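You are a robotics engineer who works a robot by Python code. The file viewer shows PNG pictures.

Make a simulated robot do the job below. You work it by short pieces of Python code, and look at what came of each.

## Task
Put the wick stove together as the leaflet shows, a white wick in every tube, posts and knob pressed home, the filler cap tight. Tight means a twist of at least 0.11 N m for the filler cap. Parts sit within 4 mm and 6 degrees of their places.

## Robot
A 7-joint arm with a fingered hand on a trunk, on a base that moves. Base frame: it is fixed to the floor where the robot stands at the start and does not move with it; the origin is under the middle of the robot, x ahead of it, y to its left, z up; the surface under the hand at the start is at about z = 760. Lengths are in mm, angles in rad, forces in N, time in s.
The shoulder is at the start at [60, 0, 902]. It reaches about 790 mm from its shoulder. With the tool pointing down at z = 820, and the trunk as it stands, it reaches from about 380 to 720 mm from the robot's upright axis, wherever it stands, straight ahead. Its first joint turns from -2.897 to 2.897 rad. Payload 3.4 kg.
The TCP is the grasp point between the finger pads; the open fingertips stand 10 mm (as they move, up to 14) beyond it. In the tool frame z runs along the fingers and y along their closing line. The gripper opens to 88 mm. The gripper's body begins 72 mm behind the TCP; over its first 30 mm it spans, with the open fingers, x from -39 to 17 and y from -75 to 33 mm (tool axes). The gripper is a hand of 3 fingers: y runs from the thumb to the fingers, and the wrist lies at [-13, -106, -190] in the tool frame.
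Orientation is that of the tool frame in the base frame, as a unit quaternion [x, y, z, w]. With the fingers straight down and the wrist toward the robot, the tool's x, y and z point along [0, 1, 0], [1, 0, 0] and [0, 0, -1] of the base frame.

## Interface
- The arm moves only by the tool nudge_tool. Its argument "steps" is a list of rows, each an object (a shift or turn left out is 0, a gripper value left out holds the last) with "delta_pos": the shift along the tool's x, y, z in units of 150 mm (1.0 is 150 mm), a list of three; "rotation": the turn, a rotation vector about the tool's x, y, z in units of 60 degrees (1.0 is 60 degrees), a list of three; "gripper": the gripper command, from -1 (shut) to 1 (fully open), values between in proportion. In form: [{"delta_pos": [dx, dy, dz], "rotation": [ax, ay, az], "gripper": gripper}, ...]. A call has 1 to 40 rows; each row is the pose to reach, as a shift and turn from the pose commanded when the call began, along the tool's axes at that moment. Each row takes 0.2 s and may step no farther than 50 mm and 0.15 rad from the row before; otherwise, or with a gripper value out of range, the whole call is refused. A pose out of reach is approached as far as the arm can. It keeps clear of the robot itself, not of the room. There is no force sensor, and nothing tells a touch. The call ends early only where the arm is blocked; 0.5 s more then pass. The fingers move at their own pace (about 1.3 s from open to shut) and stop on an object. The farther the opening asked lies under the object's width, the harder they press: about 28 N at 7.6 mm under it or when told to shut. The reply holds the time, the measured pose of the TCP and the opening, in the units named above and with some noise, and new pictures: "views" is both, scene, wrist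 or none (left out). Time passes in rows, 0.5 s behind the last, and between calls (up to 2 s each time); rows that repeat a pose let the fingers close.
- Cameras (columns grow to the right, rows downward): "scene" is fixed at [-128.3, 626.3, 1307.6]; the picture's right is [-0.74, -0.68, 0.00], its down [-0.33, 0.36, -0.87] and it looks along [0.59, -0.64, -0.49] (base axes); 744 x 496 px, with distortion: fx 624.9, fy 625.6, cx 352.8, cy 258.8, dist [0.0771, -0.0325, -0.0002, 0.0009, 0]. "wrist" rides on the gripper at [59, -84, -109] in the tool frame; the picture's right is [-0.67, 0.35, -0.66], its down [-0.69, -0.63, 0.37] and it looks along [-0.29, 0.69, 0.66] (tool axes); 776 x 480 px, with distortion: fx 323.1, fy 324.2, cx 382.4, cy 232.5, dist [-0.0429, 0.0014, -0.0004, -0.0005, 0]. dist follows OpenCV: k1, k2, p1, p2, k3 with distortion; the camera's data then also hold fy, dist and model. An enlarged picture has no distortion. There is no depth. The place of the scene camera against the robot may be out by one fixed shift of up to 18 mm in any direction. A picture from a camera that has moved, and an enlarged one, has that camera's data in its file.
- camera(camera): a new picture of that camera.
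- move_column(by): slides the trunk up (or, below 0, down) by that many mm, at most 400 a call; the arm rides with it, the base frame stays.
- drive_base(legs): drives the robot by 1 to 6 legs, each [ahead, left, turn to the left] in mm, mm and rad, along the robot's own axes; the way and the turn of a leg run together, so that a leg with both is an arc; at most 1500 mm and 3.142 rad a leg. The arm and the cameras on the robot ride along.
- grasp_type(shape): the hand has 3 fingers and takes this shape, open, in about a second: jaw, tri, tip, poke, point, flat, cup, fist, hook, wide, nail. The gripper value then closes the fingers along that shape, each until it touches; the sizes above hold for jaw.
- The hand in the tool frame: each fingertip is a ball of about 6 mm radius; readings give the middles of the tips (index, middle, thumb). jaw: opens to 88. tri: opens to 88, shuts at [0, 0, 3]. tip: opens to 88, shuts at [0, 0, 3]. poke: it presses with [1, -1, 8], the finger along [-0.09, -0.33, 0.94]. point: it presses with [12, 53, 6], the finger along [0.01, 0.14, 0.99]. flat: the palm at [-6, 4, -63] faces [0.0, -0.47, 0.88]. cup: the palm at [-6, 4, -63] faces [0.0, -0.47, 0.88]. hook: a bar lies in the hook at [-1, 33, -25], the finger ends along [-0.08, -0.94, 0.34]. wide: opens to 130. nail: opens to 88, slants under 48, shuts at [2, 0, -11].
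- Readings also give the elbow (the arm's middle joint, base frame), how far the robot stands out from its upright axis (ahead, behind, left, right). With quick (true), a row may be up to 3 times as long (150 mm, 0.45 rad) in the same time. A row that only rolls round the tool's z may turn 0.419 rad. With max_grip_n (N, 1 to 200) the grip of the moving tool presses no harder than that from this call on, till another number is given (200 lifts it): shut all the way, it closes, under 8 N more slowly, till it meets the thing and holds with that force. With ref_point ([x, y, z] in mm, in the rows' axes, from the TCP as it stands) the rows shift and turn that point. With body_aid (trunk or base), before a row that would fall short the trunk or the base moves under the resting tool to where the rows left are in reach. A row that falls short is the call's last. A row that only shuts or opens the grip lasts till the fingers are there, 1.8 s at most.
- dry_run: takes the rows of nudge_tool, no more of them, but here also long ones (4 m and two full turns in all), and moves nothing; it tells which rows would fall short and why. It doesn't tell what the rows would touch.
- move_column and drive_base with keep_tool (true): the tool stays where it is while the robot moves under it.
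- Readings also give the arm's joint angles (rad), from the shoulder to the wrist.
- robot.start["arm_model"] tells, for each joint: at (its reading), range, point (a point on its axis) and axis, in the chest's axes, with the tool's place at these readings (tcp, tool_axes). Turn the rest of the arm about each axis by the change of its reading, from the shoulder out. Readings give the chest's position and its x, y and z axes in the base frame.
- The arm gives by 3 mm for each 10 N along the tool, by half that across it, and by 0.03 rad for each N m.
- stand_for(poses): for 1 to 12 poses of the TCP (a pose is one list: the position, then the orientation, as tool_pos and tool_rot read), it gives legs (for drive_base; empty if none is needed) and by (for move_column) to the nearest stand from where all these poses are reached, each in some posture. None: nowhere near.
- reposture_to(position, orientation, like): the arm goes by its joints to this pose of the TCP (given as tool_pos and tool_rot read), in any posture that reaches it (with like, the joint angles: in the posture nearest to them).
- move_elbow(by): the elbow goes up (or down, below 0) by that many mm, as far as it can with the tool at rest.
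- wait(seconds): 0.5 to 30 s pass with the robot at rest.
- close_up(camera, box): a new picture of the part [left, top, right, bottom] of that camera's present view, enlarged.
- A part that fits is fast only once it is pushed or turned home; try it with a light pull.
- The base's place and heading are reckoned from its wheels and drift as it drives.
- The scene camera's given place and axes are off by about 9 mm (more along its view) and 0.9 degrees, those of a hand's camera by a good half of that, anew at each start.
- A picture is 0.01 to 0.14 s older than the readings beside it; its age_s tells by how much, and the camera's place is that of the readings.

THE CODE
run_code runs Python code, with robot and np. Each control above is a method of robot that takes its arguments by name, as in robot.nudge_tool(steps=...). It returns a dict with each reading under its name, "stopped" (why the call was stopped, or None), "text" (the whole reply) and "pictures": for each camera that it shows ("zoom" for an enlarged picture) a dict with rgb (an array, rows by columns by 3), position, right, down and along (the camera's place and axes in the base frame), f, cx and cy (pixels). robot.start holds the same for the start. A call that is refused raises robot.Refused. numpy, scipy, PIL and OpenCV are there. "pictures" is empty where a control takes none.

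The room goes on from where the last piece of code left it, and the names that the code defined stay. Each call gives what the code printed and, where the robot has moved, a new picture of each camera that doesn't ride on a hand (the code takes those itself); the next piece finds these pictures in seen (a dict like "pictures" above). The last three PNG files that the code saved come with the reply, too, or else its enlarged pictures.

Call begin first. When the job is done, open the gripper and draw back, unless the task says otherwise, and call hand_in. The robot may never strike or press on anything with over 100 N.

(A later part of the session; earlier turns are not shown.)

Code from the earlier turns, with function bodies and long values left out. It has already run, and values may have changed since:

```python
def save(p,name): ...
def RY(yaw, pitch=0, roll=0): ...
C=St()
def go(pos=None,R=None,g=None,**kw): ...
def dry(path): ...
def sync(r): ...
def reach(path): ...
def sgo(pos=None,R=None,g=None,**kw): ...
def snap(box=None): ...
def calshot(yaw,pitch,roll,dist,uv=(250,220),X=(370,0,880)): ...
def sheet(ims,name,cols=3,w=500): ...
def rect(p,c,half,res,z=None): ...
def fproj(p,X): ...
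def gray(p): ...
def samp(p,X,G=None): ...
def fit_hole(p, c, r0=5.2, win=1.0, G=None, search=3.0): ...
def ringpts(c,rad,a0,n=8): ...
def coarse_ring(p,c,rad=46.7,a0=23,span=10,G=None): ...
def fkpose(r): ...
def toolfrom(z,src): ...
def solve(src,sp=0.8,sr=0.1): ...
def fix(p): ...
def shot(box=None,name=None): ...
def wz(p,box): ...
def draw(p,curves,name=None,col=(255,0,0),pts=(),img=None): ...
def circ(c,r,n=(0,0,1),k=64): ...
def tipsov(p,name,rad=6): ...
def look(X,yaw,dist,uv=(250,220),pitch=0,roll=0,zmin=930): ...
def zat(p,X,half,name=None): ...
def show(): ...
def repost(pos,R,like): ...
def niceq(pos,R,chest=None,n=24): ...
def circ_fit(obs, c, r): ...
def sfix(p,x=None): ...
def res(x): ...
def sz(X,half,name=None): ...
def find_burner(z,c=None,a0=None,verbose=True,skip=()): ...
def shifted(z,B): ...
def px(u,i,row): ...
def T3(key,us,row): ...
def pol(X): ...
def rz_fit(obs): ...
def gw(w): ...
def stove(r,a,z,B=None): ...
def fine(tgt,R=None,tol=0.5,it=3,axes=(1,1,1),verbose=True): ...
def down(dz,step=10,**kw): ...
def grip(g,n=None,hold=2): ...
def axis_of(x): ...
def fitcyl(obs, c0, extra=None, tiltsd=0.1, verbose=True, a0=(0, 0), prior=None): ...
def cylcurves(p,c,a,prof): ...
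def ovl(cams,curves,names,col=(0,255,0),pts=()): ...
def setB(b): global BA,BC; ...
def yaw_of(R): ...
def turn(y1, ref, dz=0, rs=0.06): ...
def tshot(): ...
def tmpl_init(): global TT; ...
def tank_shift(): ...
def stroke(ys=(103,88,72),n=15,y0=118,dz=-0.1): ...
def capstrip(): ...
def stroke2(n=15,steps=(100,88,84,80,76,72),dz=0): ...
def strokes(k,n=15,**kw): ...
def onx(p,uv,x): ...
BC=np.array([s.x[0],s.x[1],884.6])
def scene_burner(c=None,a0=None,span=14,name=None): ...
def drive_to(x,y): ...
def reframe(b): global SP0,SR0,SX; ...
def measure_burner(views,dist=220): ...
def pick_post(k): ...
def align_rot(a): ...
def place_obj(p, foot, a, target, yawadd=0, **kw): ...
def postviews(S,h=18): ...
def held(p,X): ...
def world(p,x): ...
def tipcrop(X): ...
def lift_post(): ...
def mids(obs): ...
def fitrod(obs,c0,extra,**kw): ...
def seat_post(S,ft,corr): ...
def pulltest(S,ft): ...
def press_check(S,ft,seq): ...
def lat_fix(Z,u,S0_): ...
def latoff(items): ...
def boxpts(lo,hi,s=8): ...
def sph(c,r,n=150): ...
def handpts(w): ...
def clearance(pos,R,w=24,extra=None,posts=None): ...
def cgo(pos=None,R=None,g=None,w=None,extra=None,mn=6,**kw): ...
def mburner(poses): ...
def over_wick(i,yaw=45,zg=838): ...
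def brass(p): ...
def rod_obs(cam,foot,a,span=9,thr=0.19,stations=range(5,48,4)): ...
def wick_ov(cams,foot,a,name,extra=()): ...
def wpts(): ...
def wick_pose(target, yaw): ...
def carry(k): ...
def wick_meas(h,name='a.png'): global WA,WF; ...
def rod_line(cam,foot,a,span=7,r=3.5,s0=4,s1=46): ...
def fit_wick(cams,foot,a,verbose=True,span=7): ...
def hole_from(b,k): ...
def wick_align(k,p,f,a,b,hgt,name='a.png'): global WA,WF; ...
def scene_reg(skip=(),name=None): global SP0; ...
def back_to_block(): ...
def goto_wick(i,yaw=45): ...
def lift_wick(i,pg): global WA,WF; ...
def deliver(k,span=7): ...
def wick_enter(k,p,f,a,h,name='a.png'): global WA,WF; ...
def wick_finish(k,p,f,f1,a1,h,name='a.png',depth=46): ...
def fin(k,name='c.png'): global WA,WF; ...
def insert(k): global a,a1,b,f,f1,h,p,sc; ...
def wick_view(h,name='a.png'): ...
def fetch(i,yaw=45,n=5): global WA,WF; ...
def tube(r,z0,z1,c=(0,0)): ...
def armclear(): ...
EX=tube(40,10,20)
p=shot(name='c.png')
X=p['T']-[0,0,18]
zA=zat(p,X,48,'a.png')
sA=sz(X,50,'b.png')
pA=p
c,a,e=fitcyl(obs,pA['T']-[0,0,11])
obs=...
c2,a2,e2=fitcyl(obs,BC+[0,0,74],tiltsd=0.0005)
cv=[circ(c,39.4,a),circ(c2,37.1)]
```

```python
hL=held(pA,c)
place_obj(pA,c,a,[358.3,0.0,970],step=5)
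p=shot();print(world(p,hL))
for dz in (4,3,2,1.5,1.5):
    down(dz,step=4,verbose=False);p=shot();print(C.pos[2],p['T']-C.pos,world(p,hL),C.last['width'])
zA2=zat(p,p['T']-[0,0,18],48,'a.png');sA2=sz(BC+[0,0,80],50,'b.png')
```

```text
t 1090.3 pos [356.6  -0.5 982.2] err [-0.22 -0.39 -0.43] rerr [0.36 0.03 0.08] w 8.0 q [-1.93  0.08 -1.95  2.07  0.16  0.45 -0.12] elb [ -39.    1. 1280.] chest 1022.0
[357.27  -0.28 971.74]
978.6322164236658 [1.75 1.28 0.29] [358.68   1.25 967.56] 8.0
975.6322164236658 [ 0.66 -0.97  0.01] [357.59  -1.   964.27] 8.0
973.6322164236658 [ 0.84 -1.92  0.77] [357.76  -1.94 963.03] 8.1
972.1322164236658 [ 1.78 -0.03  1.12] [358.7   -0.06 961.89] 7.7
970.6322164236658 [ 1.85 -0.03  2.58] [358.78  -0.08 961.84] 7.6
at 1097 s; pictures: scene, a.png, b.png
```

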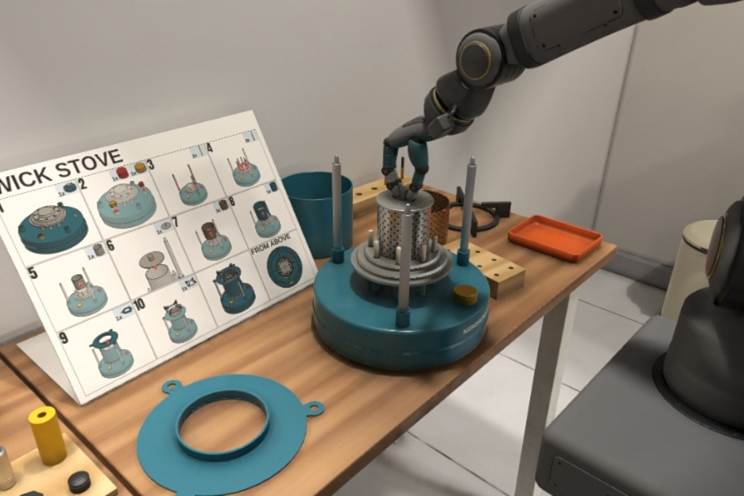

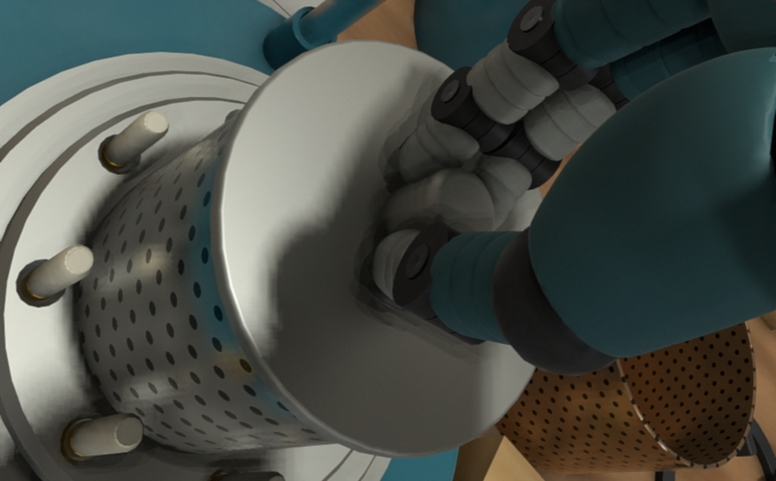

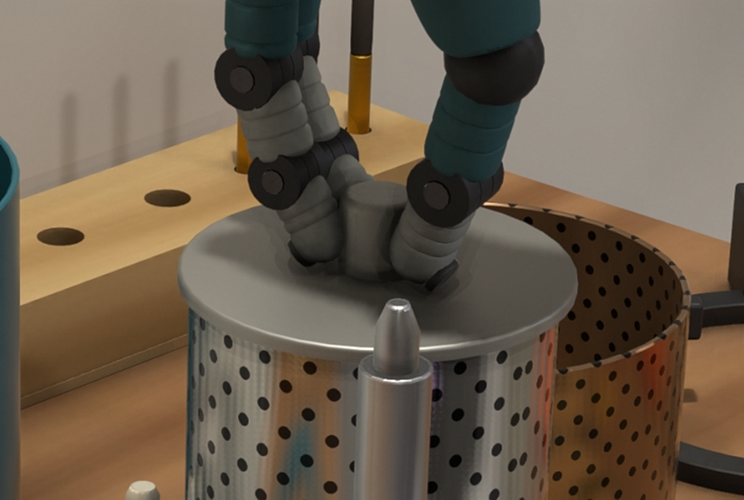

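```python
down(-2,verbose=False)
grip(gw(35),None,2)
cgo(C.pos+[0,0,70],step=15)
p=shot(name='c.png')
zA3=zat(p,BC+[0,0,60],52,'a.png');sA3=sz(BC+[0,0,50],65,'b.png')
cv=[circ(BC+[0,0,77],39.4),circ(BC+[0,0,93.3],7.6),circ(BC,37.1),circ([BC[0],BC[1],865],73.7)]
ovl([zA3,sA3],cv,['a.png','b.png'])
```

```text
grip w 35.7 [[6.8, 24.1, 3.2], [-7.5, 24.1, 3.3], [0.7, -23.9, 2.7]]
t 1100.6 pos [ 355.8   -1.  1042.7] err [-1.02 -0.89  0.07] rerr [ 0.04 -0.3   0.16] w 34.9 q [-2.03  0.2  -2.12  1.94  0.3   0.66 -0.22] elb [ -56.   24. 1280.] chest 1021.9
at 1101 s; pictures: scene, c.png, a.png, b.png
```

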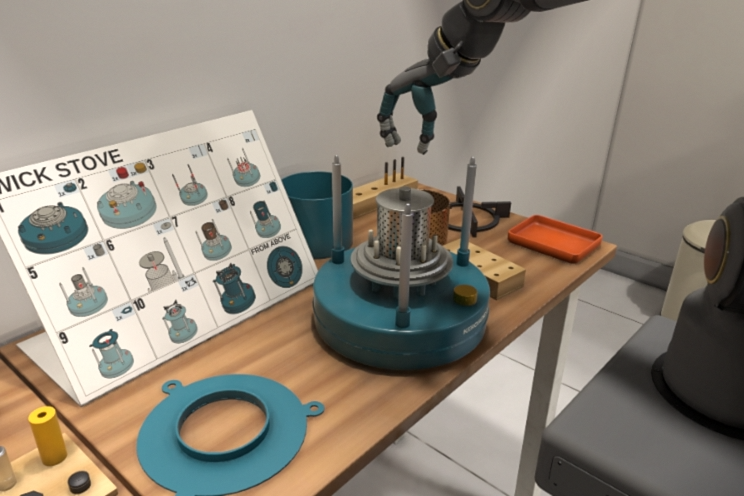

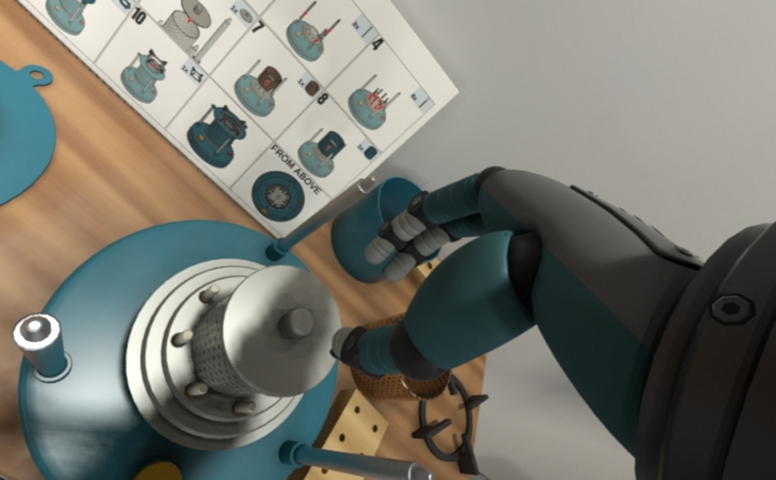

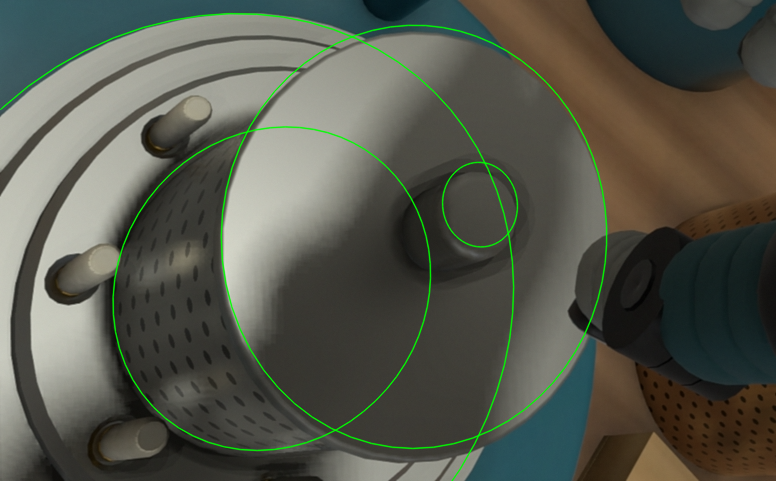

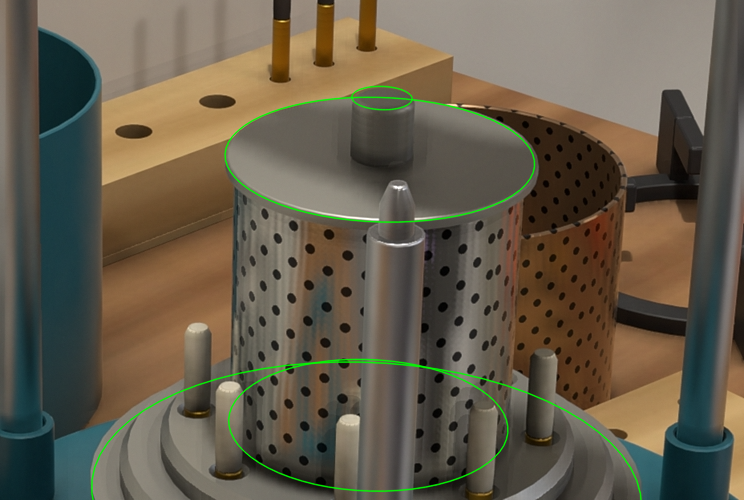

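```python
cgo([BC[0],BC[1],1080],verbose=False)
R=RY(0);tp=np.array([450,-230,1080.])
q=niceq(tp,R);print(q);repost(tp,R,q)
r=robot.grasp_type(shape='wide');sync(r);C.pos,C.R=tp,R;print(r['fingertips'],r['width'])
cgo([470,-270,960],R,1.0);armclear()
p=shot(name='c.png');O0=np.array([493.5,-214.5,810.])
zO1=zat(p,O0,80,'a.png');sO=sz(O0+[0,0,20],70,'b.png');print(C.last['fingertips'])
```

```text
[ 0.56  0.52  0.1   1.03  0.28  1.02 -0.57]
t 1106.2 pos [ 449.7 -230.8 1079.8] err [-0.3 -0.8 -0.2] rerr [-0.08  0.24  0.  ] w 34.9 q [ 0.53  0.53  0.05  1.03  0.31  1.03 -0.58] elb [  72.  -97. 1230.] chest 1021.6
[[5.4, 70.3, -10.5], [-9.0, 69.4, -10.9], [-0.1, -69.8, -10.7]] 127.3
t 1109.2 pos [ 470.8 -267.9  961.2] err [0.8 2.1 1.2] rerr [-0.08  0.24 -0.08] w 129.6 q [ 0.6   0.72  0.09  1.1   0.37  0.79 -0.74] elb [  98. -130. 1195.] chest 1021.6
arm axis to posts [295, 328, 206]
[[5.1, 70.9, -11.8], [-8.7, 71.2, -11.0], [0.0, -71.8, -13.1]]
at 1110 s; pictures: scene, c.png, a.png, b.png
```

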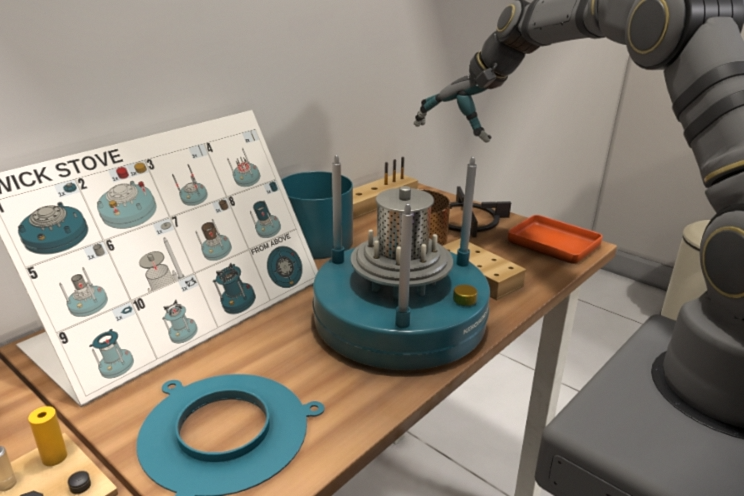

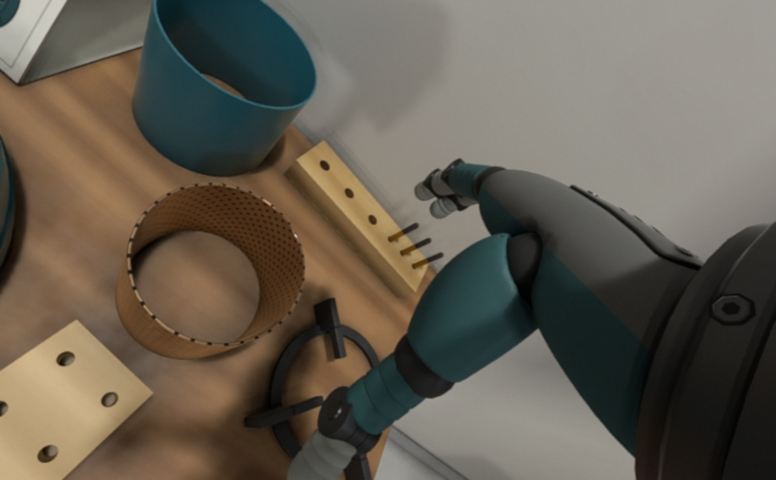

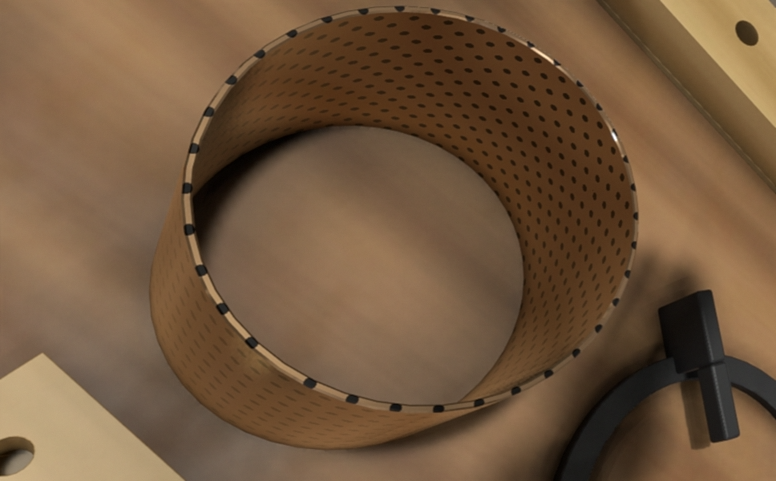

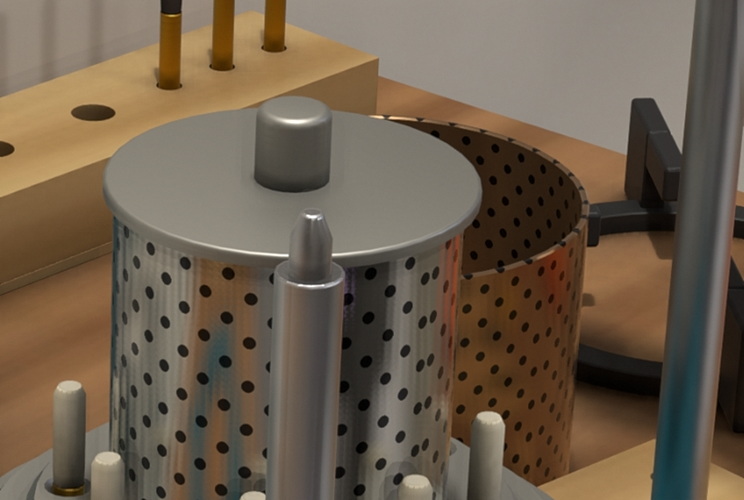

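```python
zS1=zat(p,[643,-101,830],95);pO1=p
obs=[(zO1,'c',0,'r',[(183,200),(200,118),(255,52),(330,16),(400,6),(490,23),(570,68),(620,135),(638,210),(620,300),(550,378),(440,412),(350,403),(270,363),(205,288)]),
(zO1,'c','h','r',[(150,295),(170,368),(230,425),(320,449)]),
(zO1,'c','h','ri',[(215,173),(280,137),(350,125),(430,141),(495,190),(524,265),(505,345),(470,392)]),
(sO,'c',0,'r',[(400,116),(480,130),(550,157),(590,210),(560,249),(500,272)]),(sO,'s',0,'r',[(583,290),(572,440)])]
cO,aO,eO=fitcyl(obs,[493,-214,850],{'r':57,'h':90,'ri':55},tiltsd=0.0005)
cgo([440,-150,1100],RY(35),verbose=False)
ims=[]
for w in (130,116,104,90):
    g=w/65-1;grip(g,None,2);s=sz(C.pos+[0,0,25],75);ims.append(s['rgb'])
sheet(ims,'a.png',2,600);save(zS1,'b.png')
```

```text
top [ 495.94 -214.19  846.75] tilt deg [ 0.01 -0.01] {'r': np.float64(58.71), 'h': np.float64(89.7), 'ri': np.float64(56.59)} rms mm 0.60 max 2.05
grip w 129.6 [[5.1, 70.9, -11.8], [-8.7, 71.2, -11.0], [0.0, -71.8, -13.1]]
grip w 115.6 [[4.9, 58.0, -4.2], [-9.1, 62.5, -4.8], [-0.2, -58.7, -3.8]]
grip w 105.5 [[4.9, 56.7, -1.9], [-9.2, 58.1, -1.1], [1.1, -59.2, -2.6]]
grip w 87.0 [[5.1, 49.5, 2.3], [-9.0, 50.1, 3.5], [0.2, -49.3, 1.1]]
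at 1116 s; pictures: scene, a.png, b.png
```

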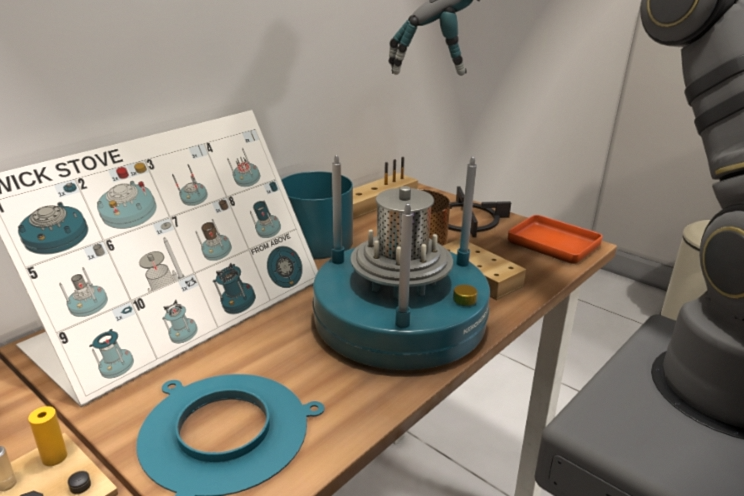

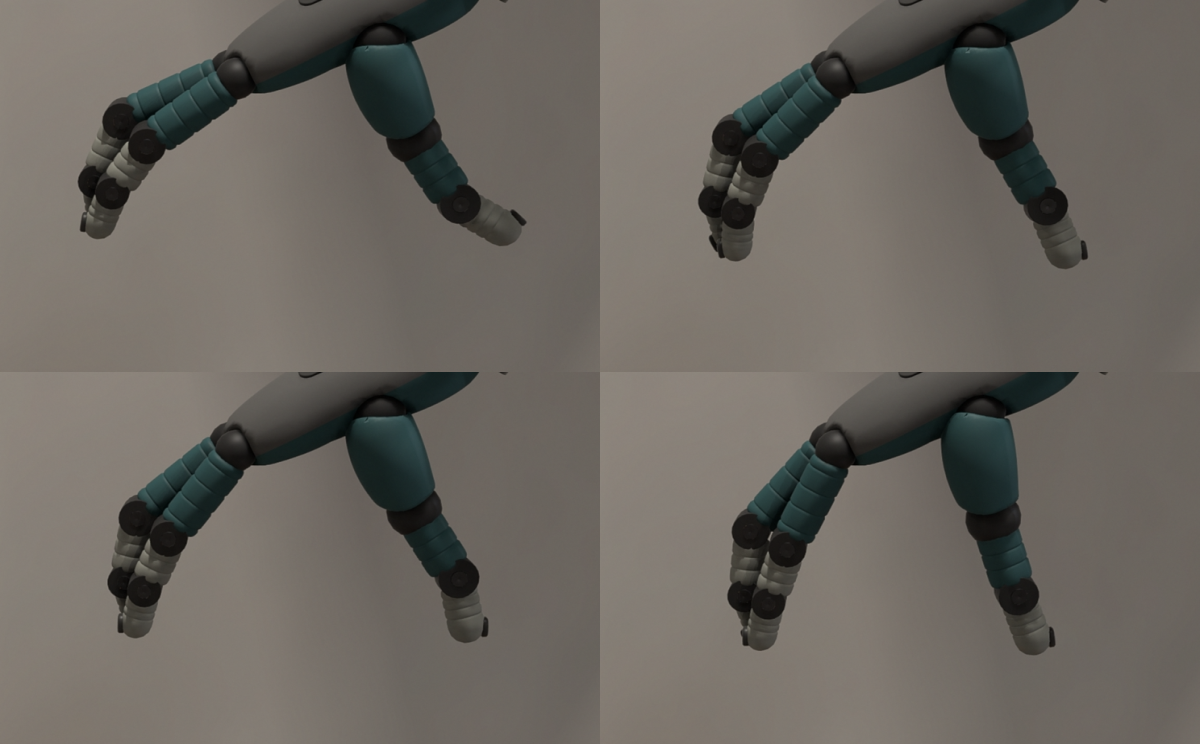

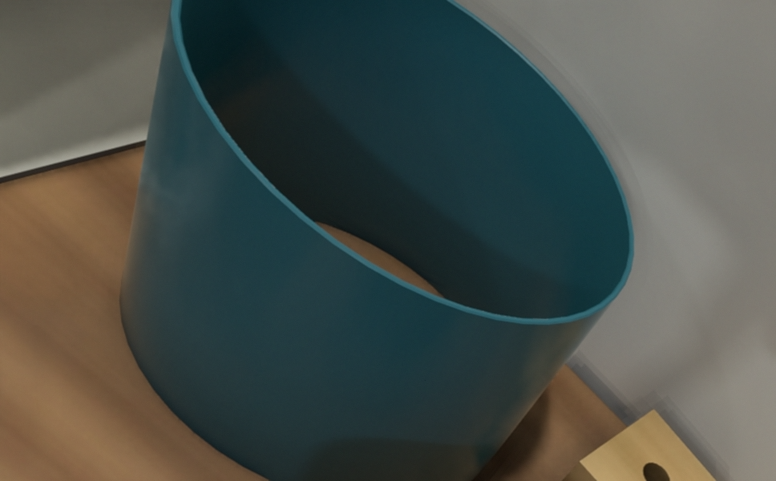

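```python
go(g=1.0,verbose=False)
cgo([470,-190,1060],RY(0),verbose=False)
p=shot();zS2=zat(p,[643,-101,830],100,'b.png')
cgo([496,-214,890],RY(0));armclear()
p=shot(name='c.png');zO2=zat(p,[496,-214,820],75,'a.png')
draw(zO2,[circ(cO,eO[0]),circ(cO-[0,0,eO[1]],eO[0])],'c.png',(0,255,0))
```

```text
t 1121.2 pos [ 496.4 -212.1  892.6] err [0.4 1.9 2.6] rerr [0.   0.   0.16] w 129.3 q [ 0.52  0.78  0.14  1.24  0.31  0.56 -0.66] elb [ 116. -116. 1185.] chest 1021.6
arm axis to posts [236, 282, 135]
at 1122 s; pictures: scene, b.png, a.png, c.png
```

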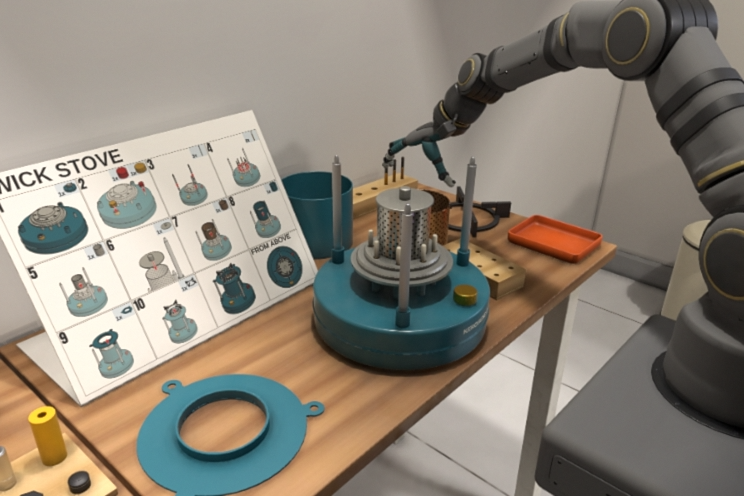

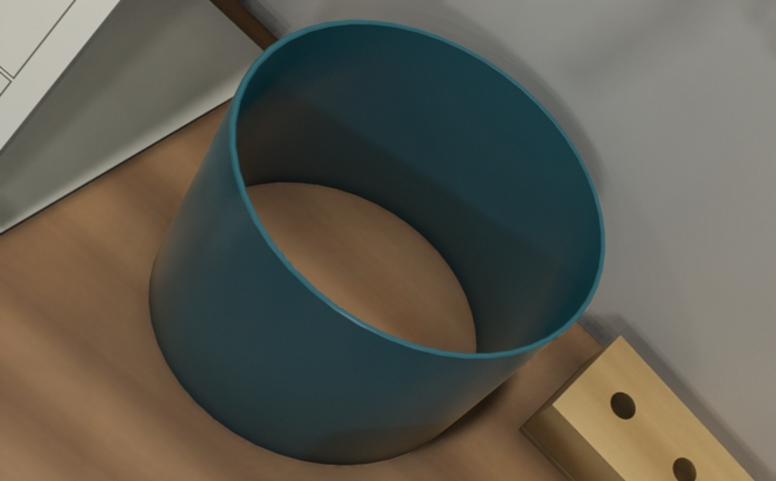

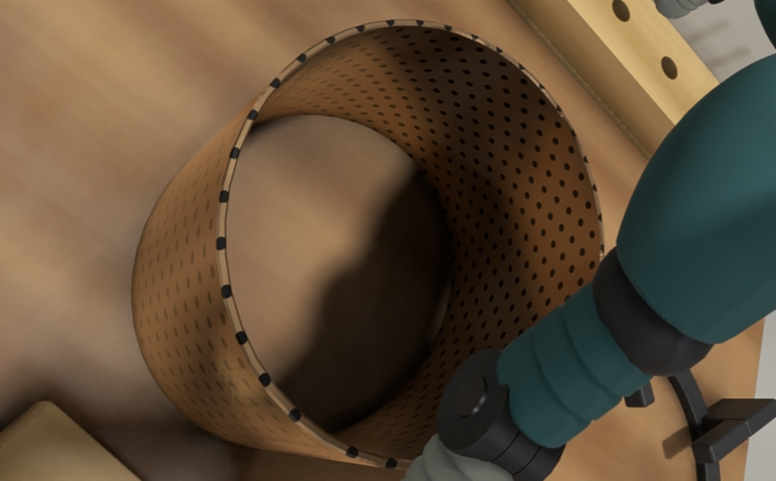

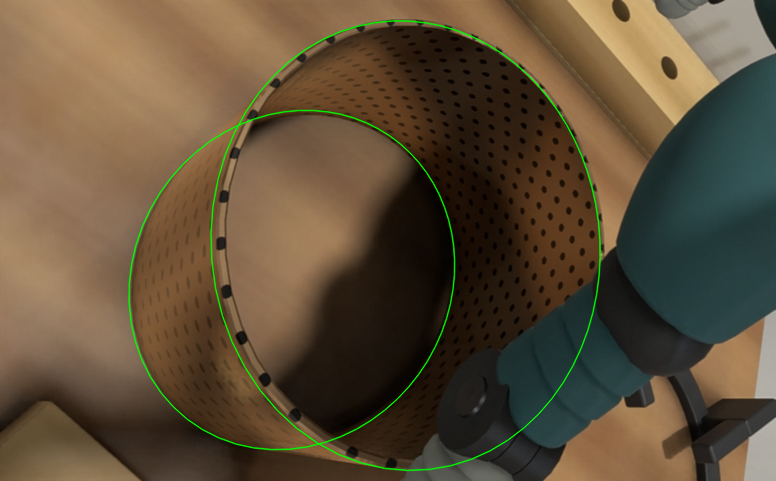

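```python
obs2=obs+[(zO2,'c',0,'r',[(216,240),(230,150),(272,80),(330,36),(400,19),(470,33),(540,82),(590,165),(604,250),(235,340),(290,418),(350,456),(390,468)]),
(zO2,'c','h','r',[(132,290),(145,220),(148,365),(200,425)]),(zO2,'c','h','ri',[(270,119),(330,116),(390,140),(435,195),(452,260),(440,335)])]
cO,aO,eO=fitcyl(obs2,[493,-214,850],{'r':57,'h':90,'ri':55},tiltsd=0.0003,prior=lambda x:[(x[2]-x[6]-760)/0.2])
obsS=[(zS2,'c',0,'r',[(229,130),(245,70),(290,31),(355,19),(440,36),(520,82),(580,155),(605,240),(590,305),(545,347),(480,359),(400,345),(320,302),(255,222)]),
(zS2,'c','h','r',[(149,300),(170,375),(230,433),(340,465),(420,448)]),(zS2,'c','h','ri',[(260,184),(320,184),(400,217),(455,275),(476,340)]),
(zS1,'c',0,'r',[(171,20),(195,100),(260,185),(350,255),(450,305),(540,324),(600,308),(634,245),(610,165),(550,78),(480,18)]),
(zS1,'c','h','r',[(120,300),(140,370),(200,438),(260,476)]),(zS1,'c','h','ri',[(330,224),(390,253),(435,290)])]
cS,aS,eS=fitcyl(obsS,[643,-101,873],{'r':68,'h':113,'ri':66},tiltsd=0.0003,prior=lambda x:[(x[2]-x[6]-760)/0.2])
p=fine([cO[0],cO[1]+1.5,858])
down(p['T'][2]-(cO[2]-12),step=6);armclear()
p=shot(name='a.png');print(p['T']);s=sz(p['T']+[0,0,10],80,'b.png')
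```

```text
top [ 495.92 -214.33  847.45] tilt deg [ 0.01 -0.01] {'r': np.float64(58.59), 'h': np.float64(88.13), 'ri': np.float64(55.98)} rms mm 0.64 max 2.07
top [640.8  -98.11 875.95] tilt deg [-0.01  0.  ] {'r': np.float64(68.94), 'h': np.float64(115.78), 'ri': np.float64(67.49)} rms mm 0.45 max 1.02
fine 3 T [ 496.57 -212.68  857.31] e [-0.65 -0.15  0.69] off [-0.32  1.27  1.55] tilt [-0.02 -0.07  0.07]
t 1127.0 pos [ 495.9 -213.7  836.7] err [-0.99  0.25  2.8 ] rerr [-0.08  0.08  0.16] w 129.3 q [ 0.54  0.89  0.17  1.25  0.32  0.45 -0.72] elb [ 125. -128. 1162.] chest 1021.7
arm axis to posts [237, 272, 107]
[ 495.71 -213.95  836.7 ]
at 1127 s; pictures: scene, a.png, b.png
```

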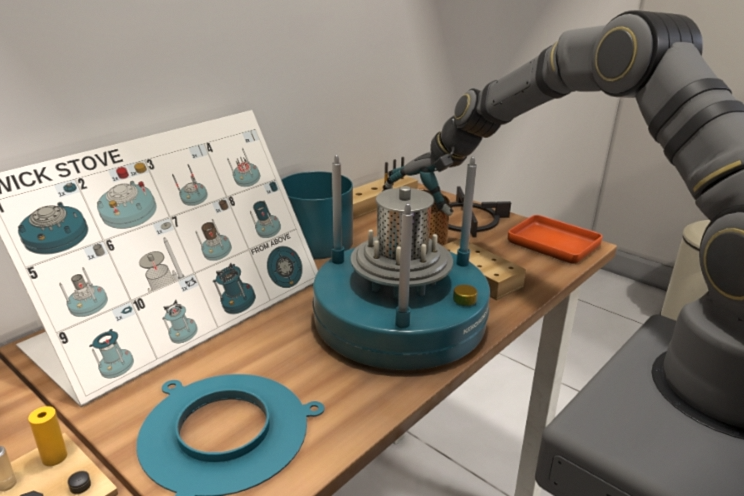

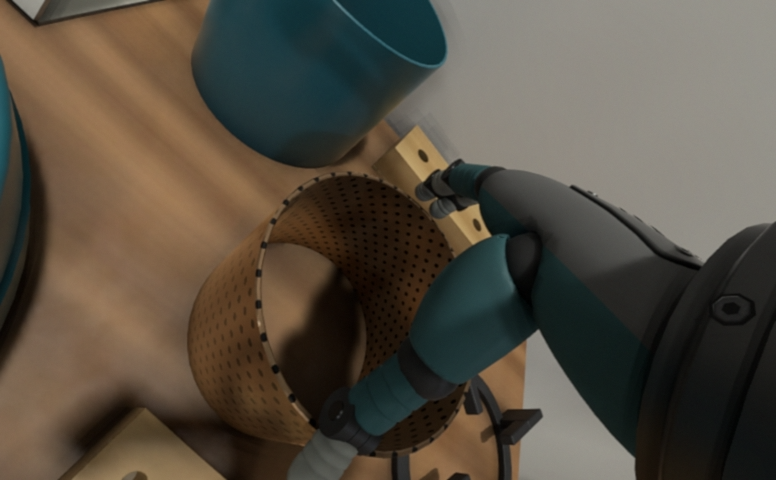

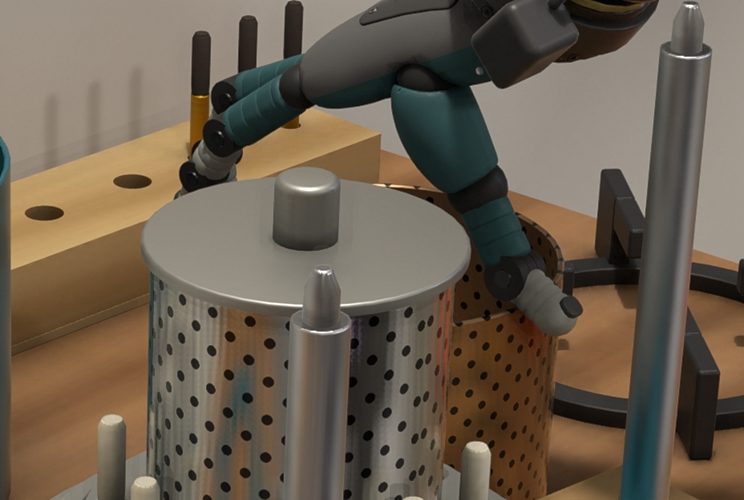

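```python
grip(-1,12,3)
p=shot();print(p['T']-C.pos)
down(-15,step=4)
print(C.last['fingertips'])
p=shot(name='a.png');s=sz(p['T']+[0,0,0],80,'b.png')
```

```text
grip w 119.7 [[5.1, 64.1, -7.2], [-8.4, 62.2, -3.6], [0.6, -68.9, -11.1]]
[-0.34  1.09  2.34]
t 1130.8 pos [ 497.4 -213.9  850.5] err [0.51 0.05 1.6 ] rerr [-0.08  0.08  0.16] w 109.6 q [ 0.53  0.86  0.17  1.25  0.32  0.47 -0.7 ] elb [ 127. -124. 1168.] chest 1021.6
[[5.0, 57.0, -3.5], [-11.1, 57.1, -2.4], [-0.1, -61.0, -5.2]]
at 1131 s; pictures: scene, a.png, b.png
```

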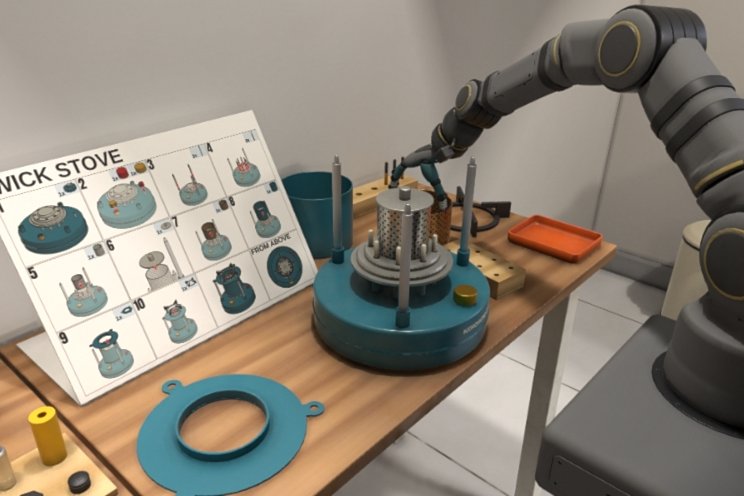

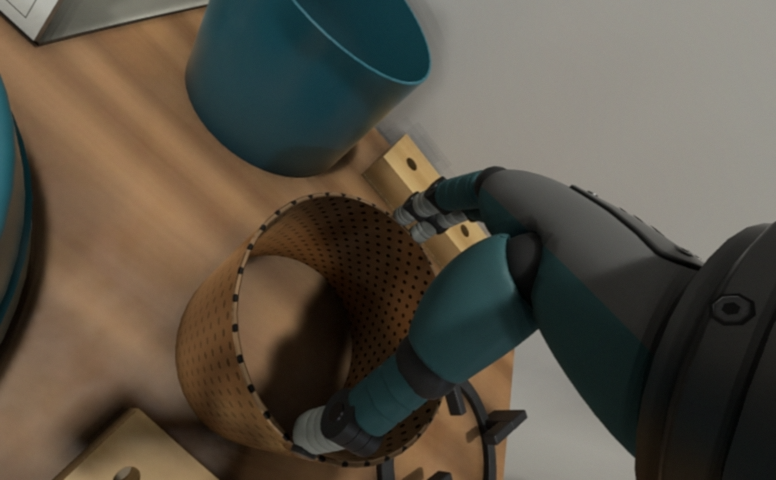

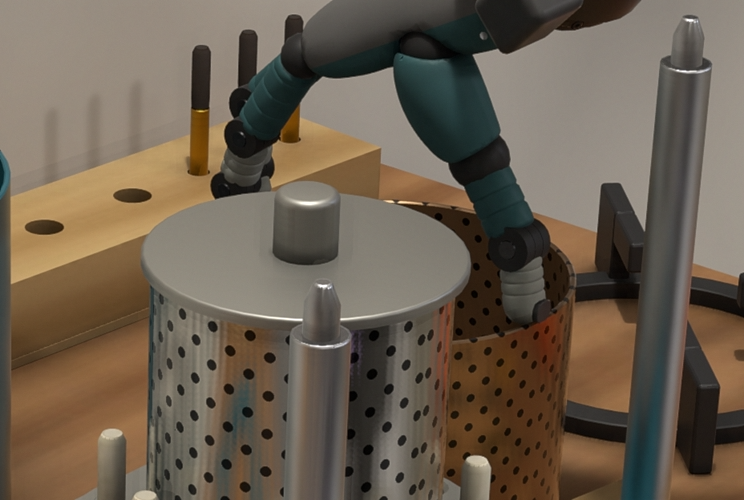

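```python
down(-35,step=8)
r=robot.grasp_type(shape='jaw');C.last=r;print(r['fingertips'],r['width'])
grip(gw(72),None,2)
p=shot();zO3=zat(p,[496,-214,820],75)
draw(zO3,[circ(cO,eO[0]),circ(cO-[0,0,eO[1]],eO[0])],'a.png',(0,255,0));save(zO3,'b.png')
```

```text
t 1133.0 pos [ 498.2 -214.4  884. ] err [ 1.31 -0.45  0.1 ] rerr [-0.16  0.    0.16] w 51.9 q [ 0.52  0.8   0.15  1.23  0.31  0.55 -0.67] elb [ 120. -122. 1179.] chest 1021.6
[[4.6, 48.8, 1.5], [-8.7, 44.5, 3.7], [-0.4, -48.0, 1.5]] 83.6
grip w 73.7 [[5.1, 40.1, 4.1], [-8.5, 42.5, 3.6], [-0.3, -40.3, 3.1]]
at 1136 s; pictures: scene, a.png, b.png
```

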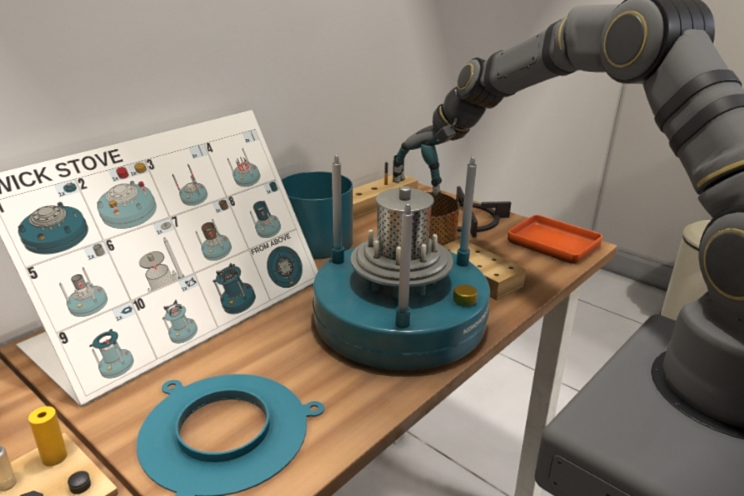

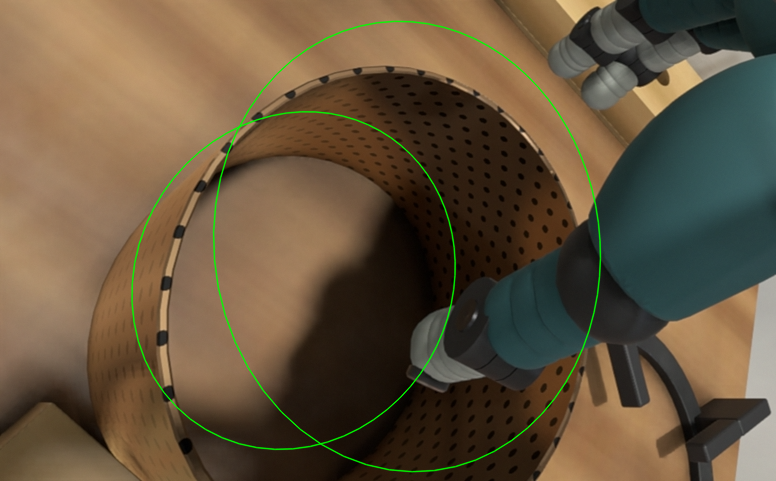

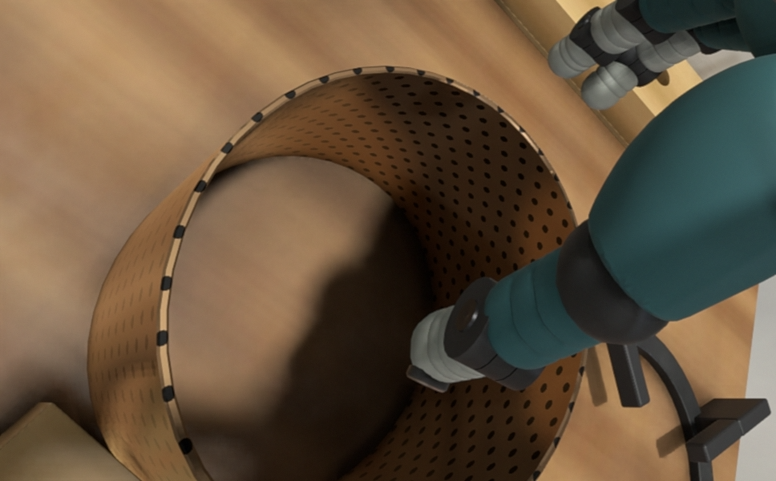

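```python
obs3=[(zO3,'c',0,58.5,[(156,338),(175,228),(222,145),(290,90),(385,66),(470,86),(540,145),(578,215),(178,445),(574,415),(540,476)]),
(zO3,'c',88,58.5,[(87,355),(105,275),(100,430)]),(zO3,'c',88,56.2,[(235,167),(300,156),(370,181),(415,235),(434,295)])]
cO2,_,_=fitcyl(obs3,cO,tiltsd=0.0003,prior=lambda x:[(x[2]-847.8)/0.2])
r=robot.grasp_type(shape='wide');C.last=r
def gww(w): return float(np.clip(w/65-1,-1,1))
grip(gww(74),None,2)
p=fine([cO2[0],cO2[1]+1.0,865])
down(p['T'][2]-843,step=6)
p=shot(name='a.png');print(p['T']);s=sz(p['T']+[0,0,0],80,'b.png')
```

```text
top [ 477.21 -217.03  848.58] tilt deg [0.01 0.  ] {} rms mm 0.55 max 1.57
grip w 73.2 [[4.5, 42.9, 2.7], [-8.7, 42.7, 2.0], [0.0, -44.0, 3.2]]
fine 3 T [ 477.15 -215.09  864.7 ] e [ 0.06 -0.93  0.3 ] off [ 1.22  0.47 -0.25] tilt [-0.02  0.01  0.14]
t 1144.0 pos [ 476.1 -215.3  842.5] err [ 0.18  0.27 -0.75] rerr [-0.16  0.    0.16] w 72.9 q [ 0.59  0.81  0.21  1.37  0.34  0.41 -0.77] elb [ 115. -132. 1177.] chest 1021.5
[ 477.05 -215.57  843.49]
at 1145 s; pictures: scene, a.png, b.png
```

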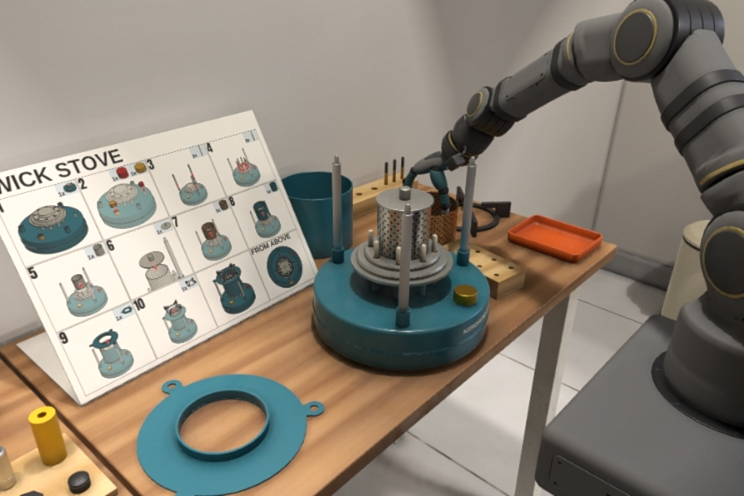

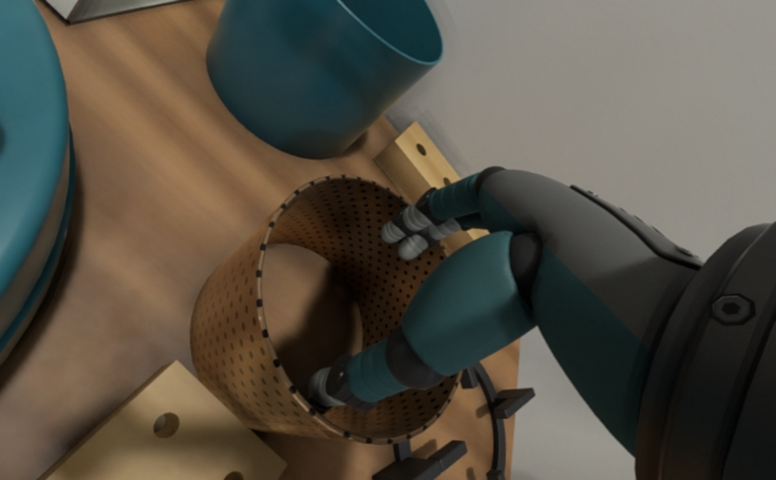

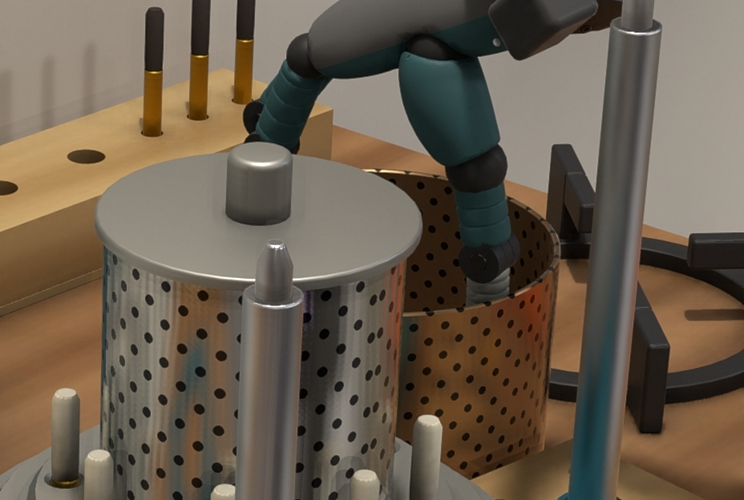

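```python
for w in (82,87,92,97):
    print(w,end=' ');grip(gww(w),None,3)
p=shot(name='a.png');print(p['T']);s=sz(p['T']+[0,0,0],80,'b.png')
```

```text
82 grip w 80.8 [[5.5, 47.0, 2.4], [-8.8, 47.3, 3.4], [-0.6, -46.4, 1.9]]
87 grip w 80.8 [[5.1, 45.5, 4.2], [-8.7, 47.5, 4.8], [-0.6, -46.4, 1.9]]
92 grip w 83.2 [[5.5, 50.7, 0.9], [-8.7, 48.7, 1.3], [0.5, -46.6, 1.5]]
97 grip w 87.7 [[5.5, 53.6, 0.0], [-9.3, 54.6, 1.4], [0.8, -44.6, 2.8]]
[ 476.73 -215.82  845.95]
at 1158 s; pictures: scene, a.png, b.png
```

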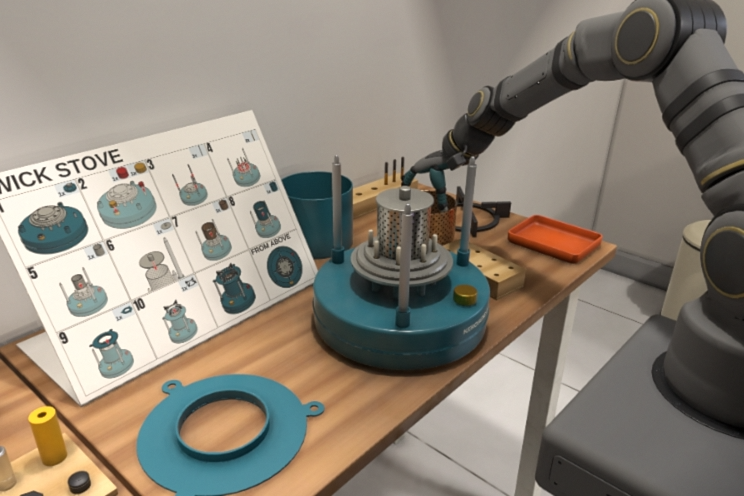

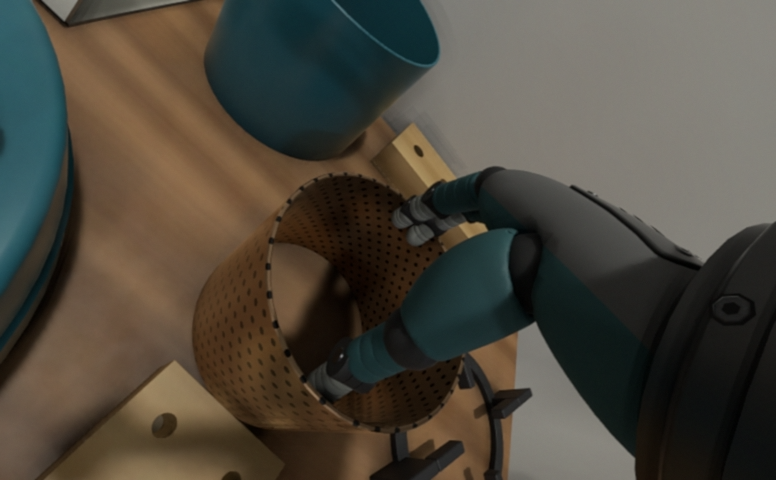

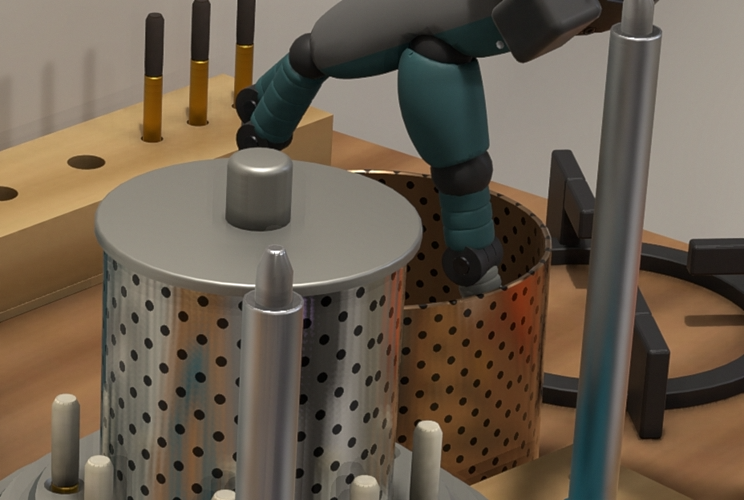

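```python
down(-18,step=4)
print(C.last['fingertips'])
p=shot(name='a.png');s=sz(p['T']+[0,0,-20],80,'b.png');print(p['T'])
```

```text
t 1162.0 pos [ 474.8 -216.5  860.4] err [-1.12 -0.93 -0.85] rerr [-0.32  0.    0.08] w 88.1 q [ 0.59  0.77  0.2   1.37  0.34  0.45 -0.75] elb [ 109. -125. 1187.] chest 1021.5
[[5.5, 53.6, 0.0], [-9.3, 54.6, 1.4], [0.9, -44.7, 4.2]]
[ 475.22 -217.06  860.79]
at 1165 s; pictures: scene, a.png, b.png
```

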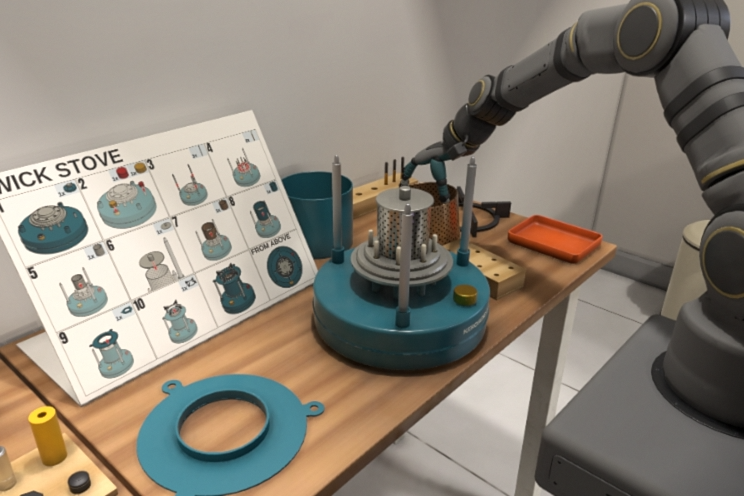

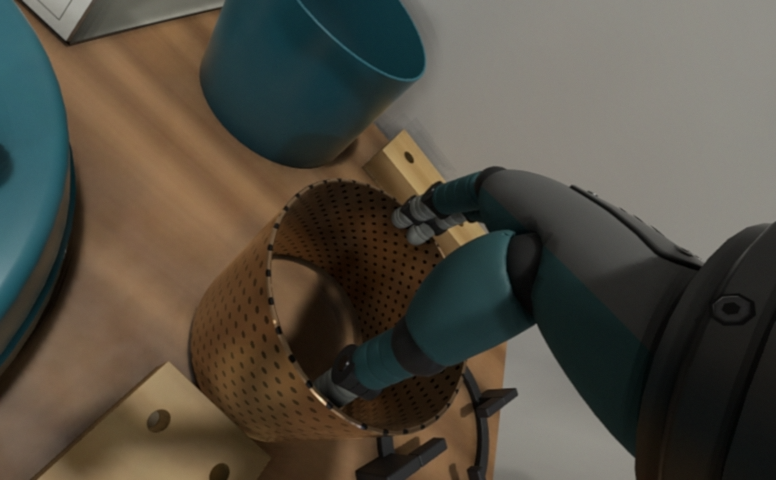

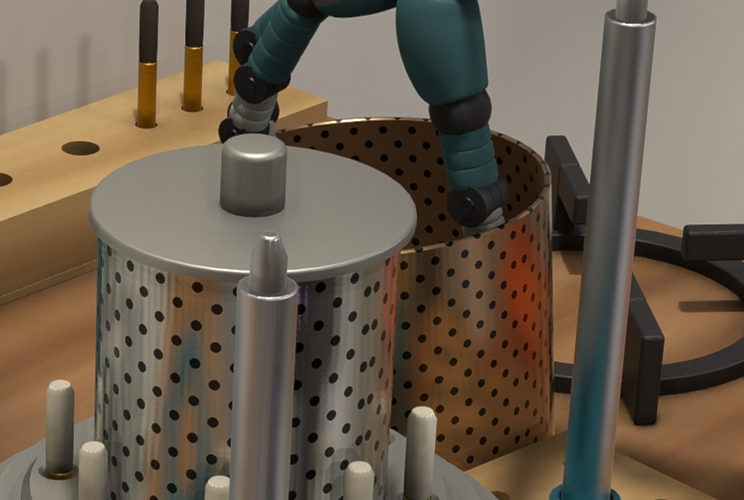

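```python
zB=zat(p,p['T']+[0,0,-20],78,'a.png');pB=p;sB=s
z=zat(p,p['T']+[58,0,0],22,'b.png')
```

```text
at 1166 s; pictures: a.png, b.png
```

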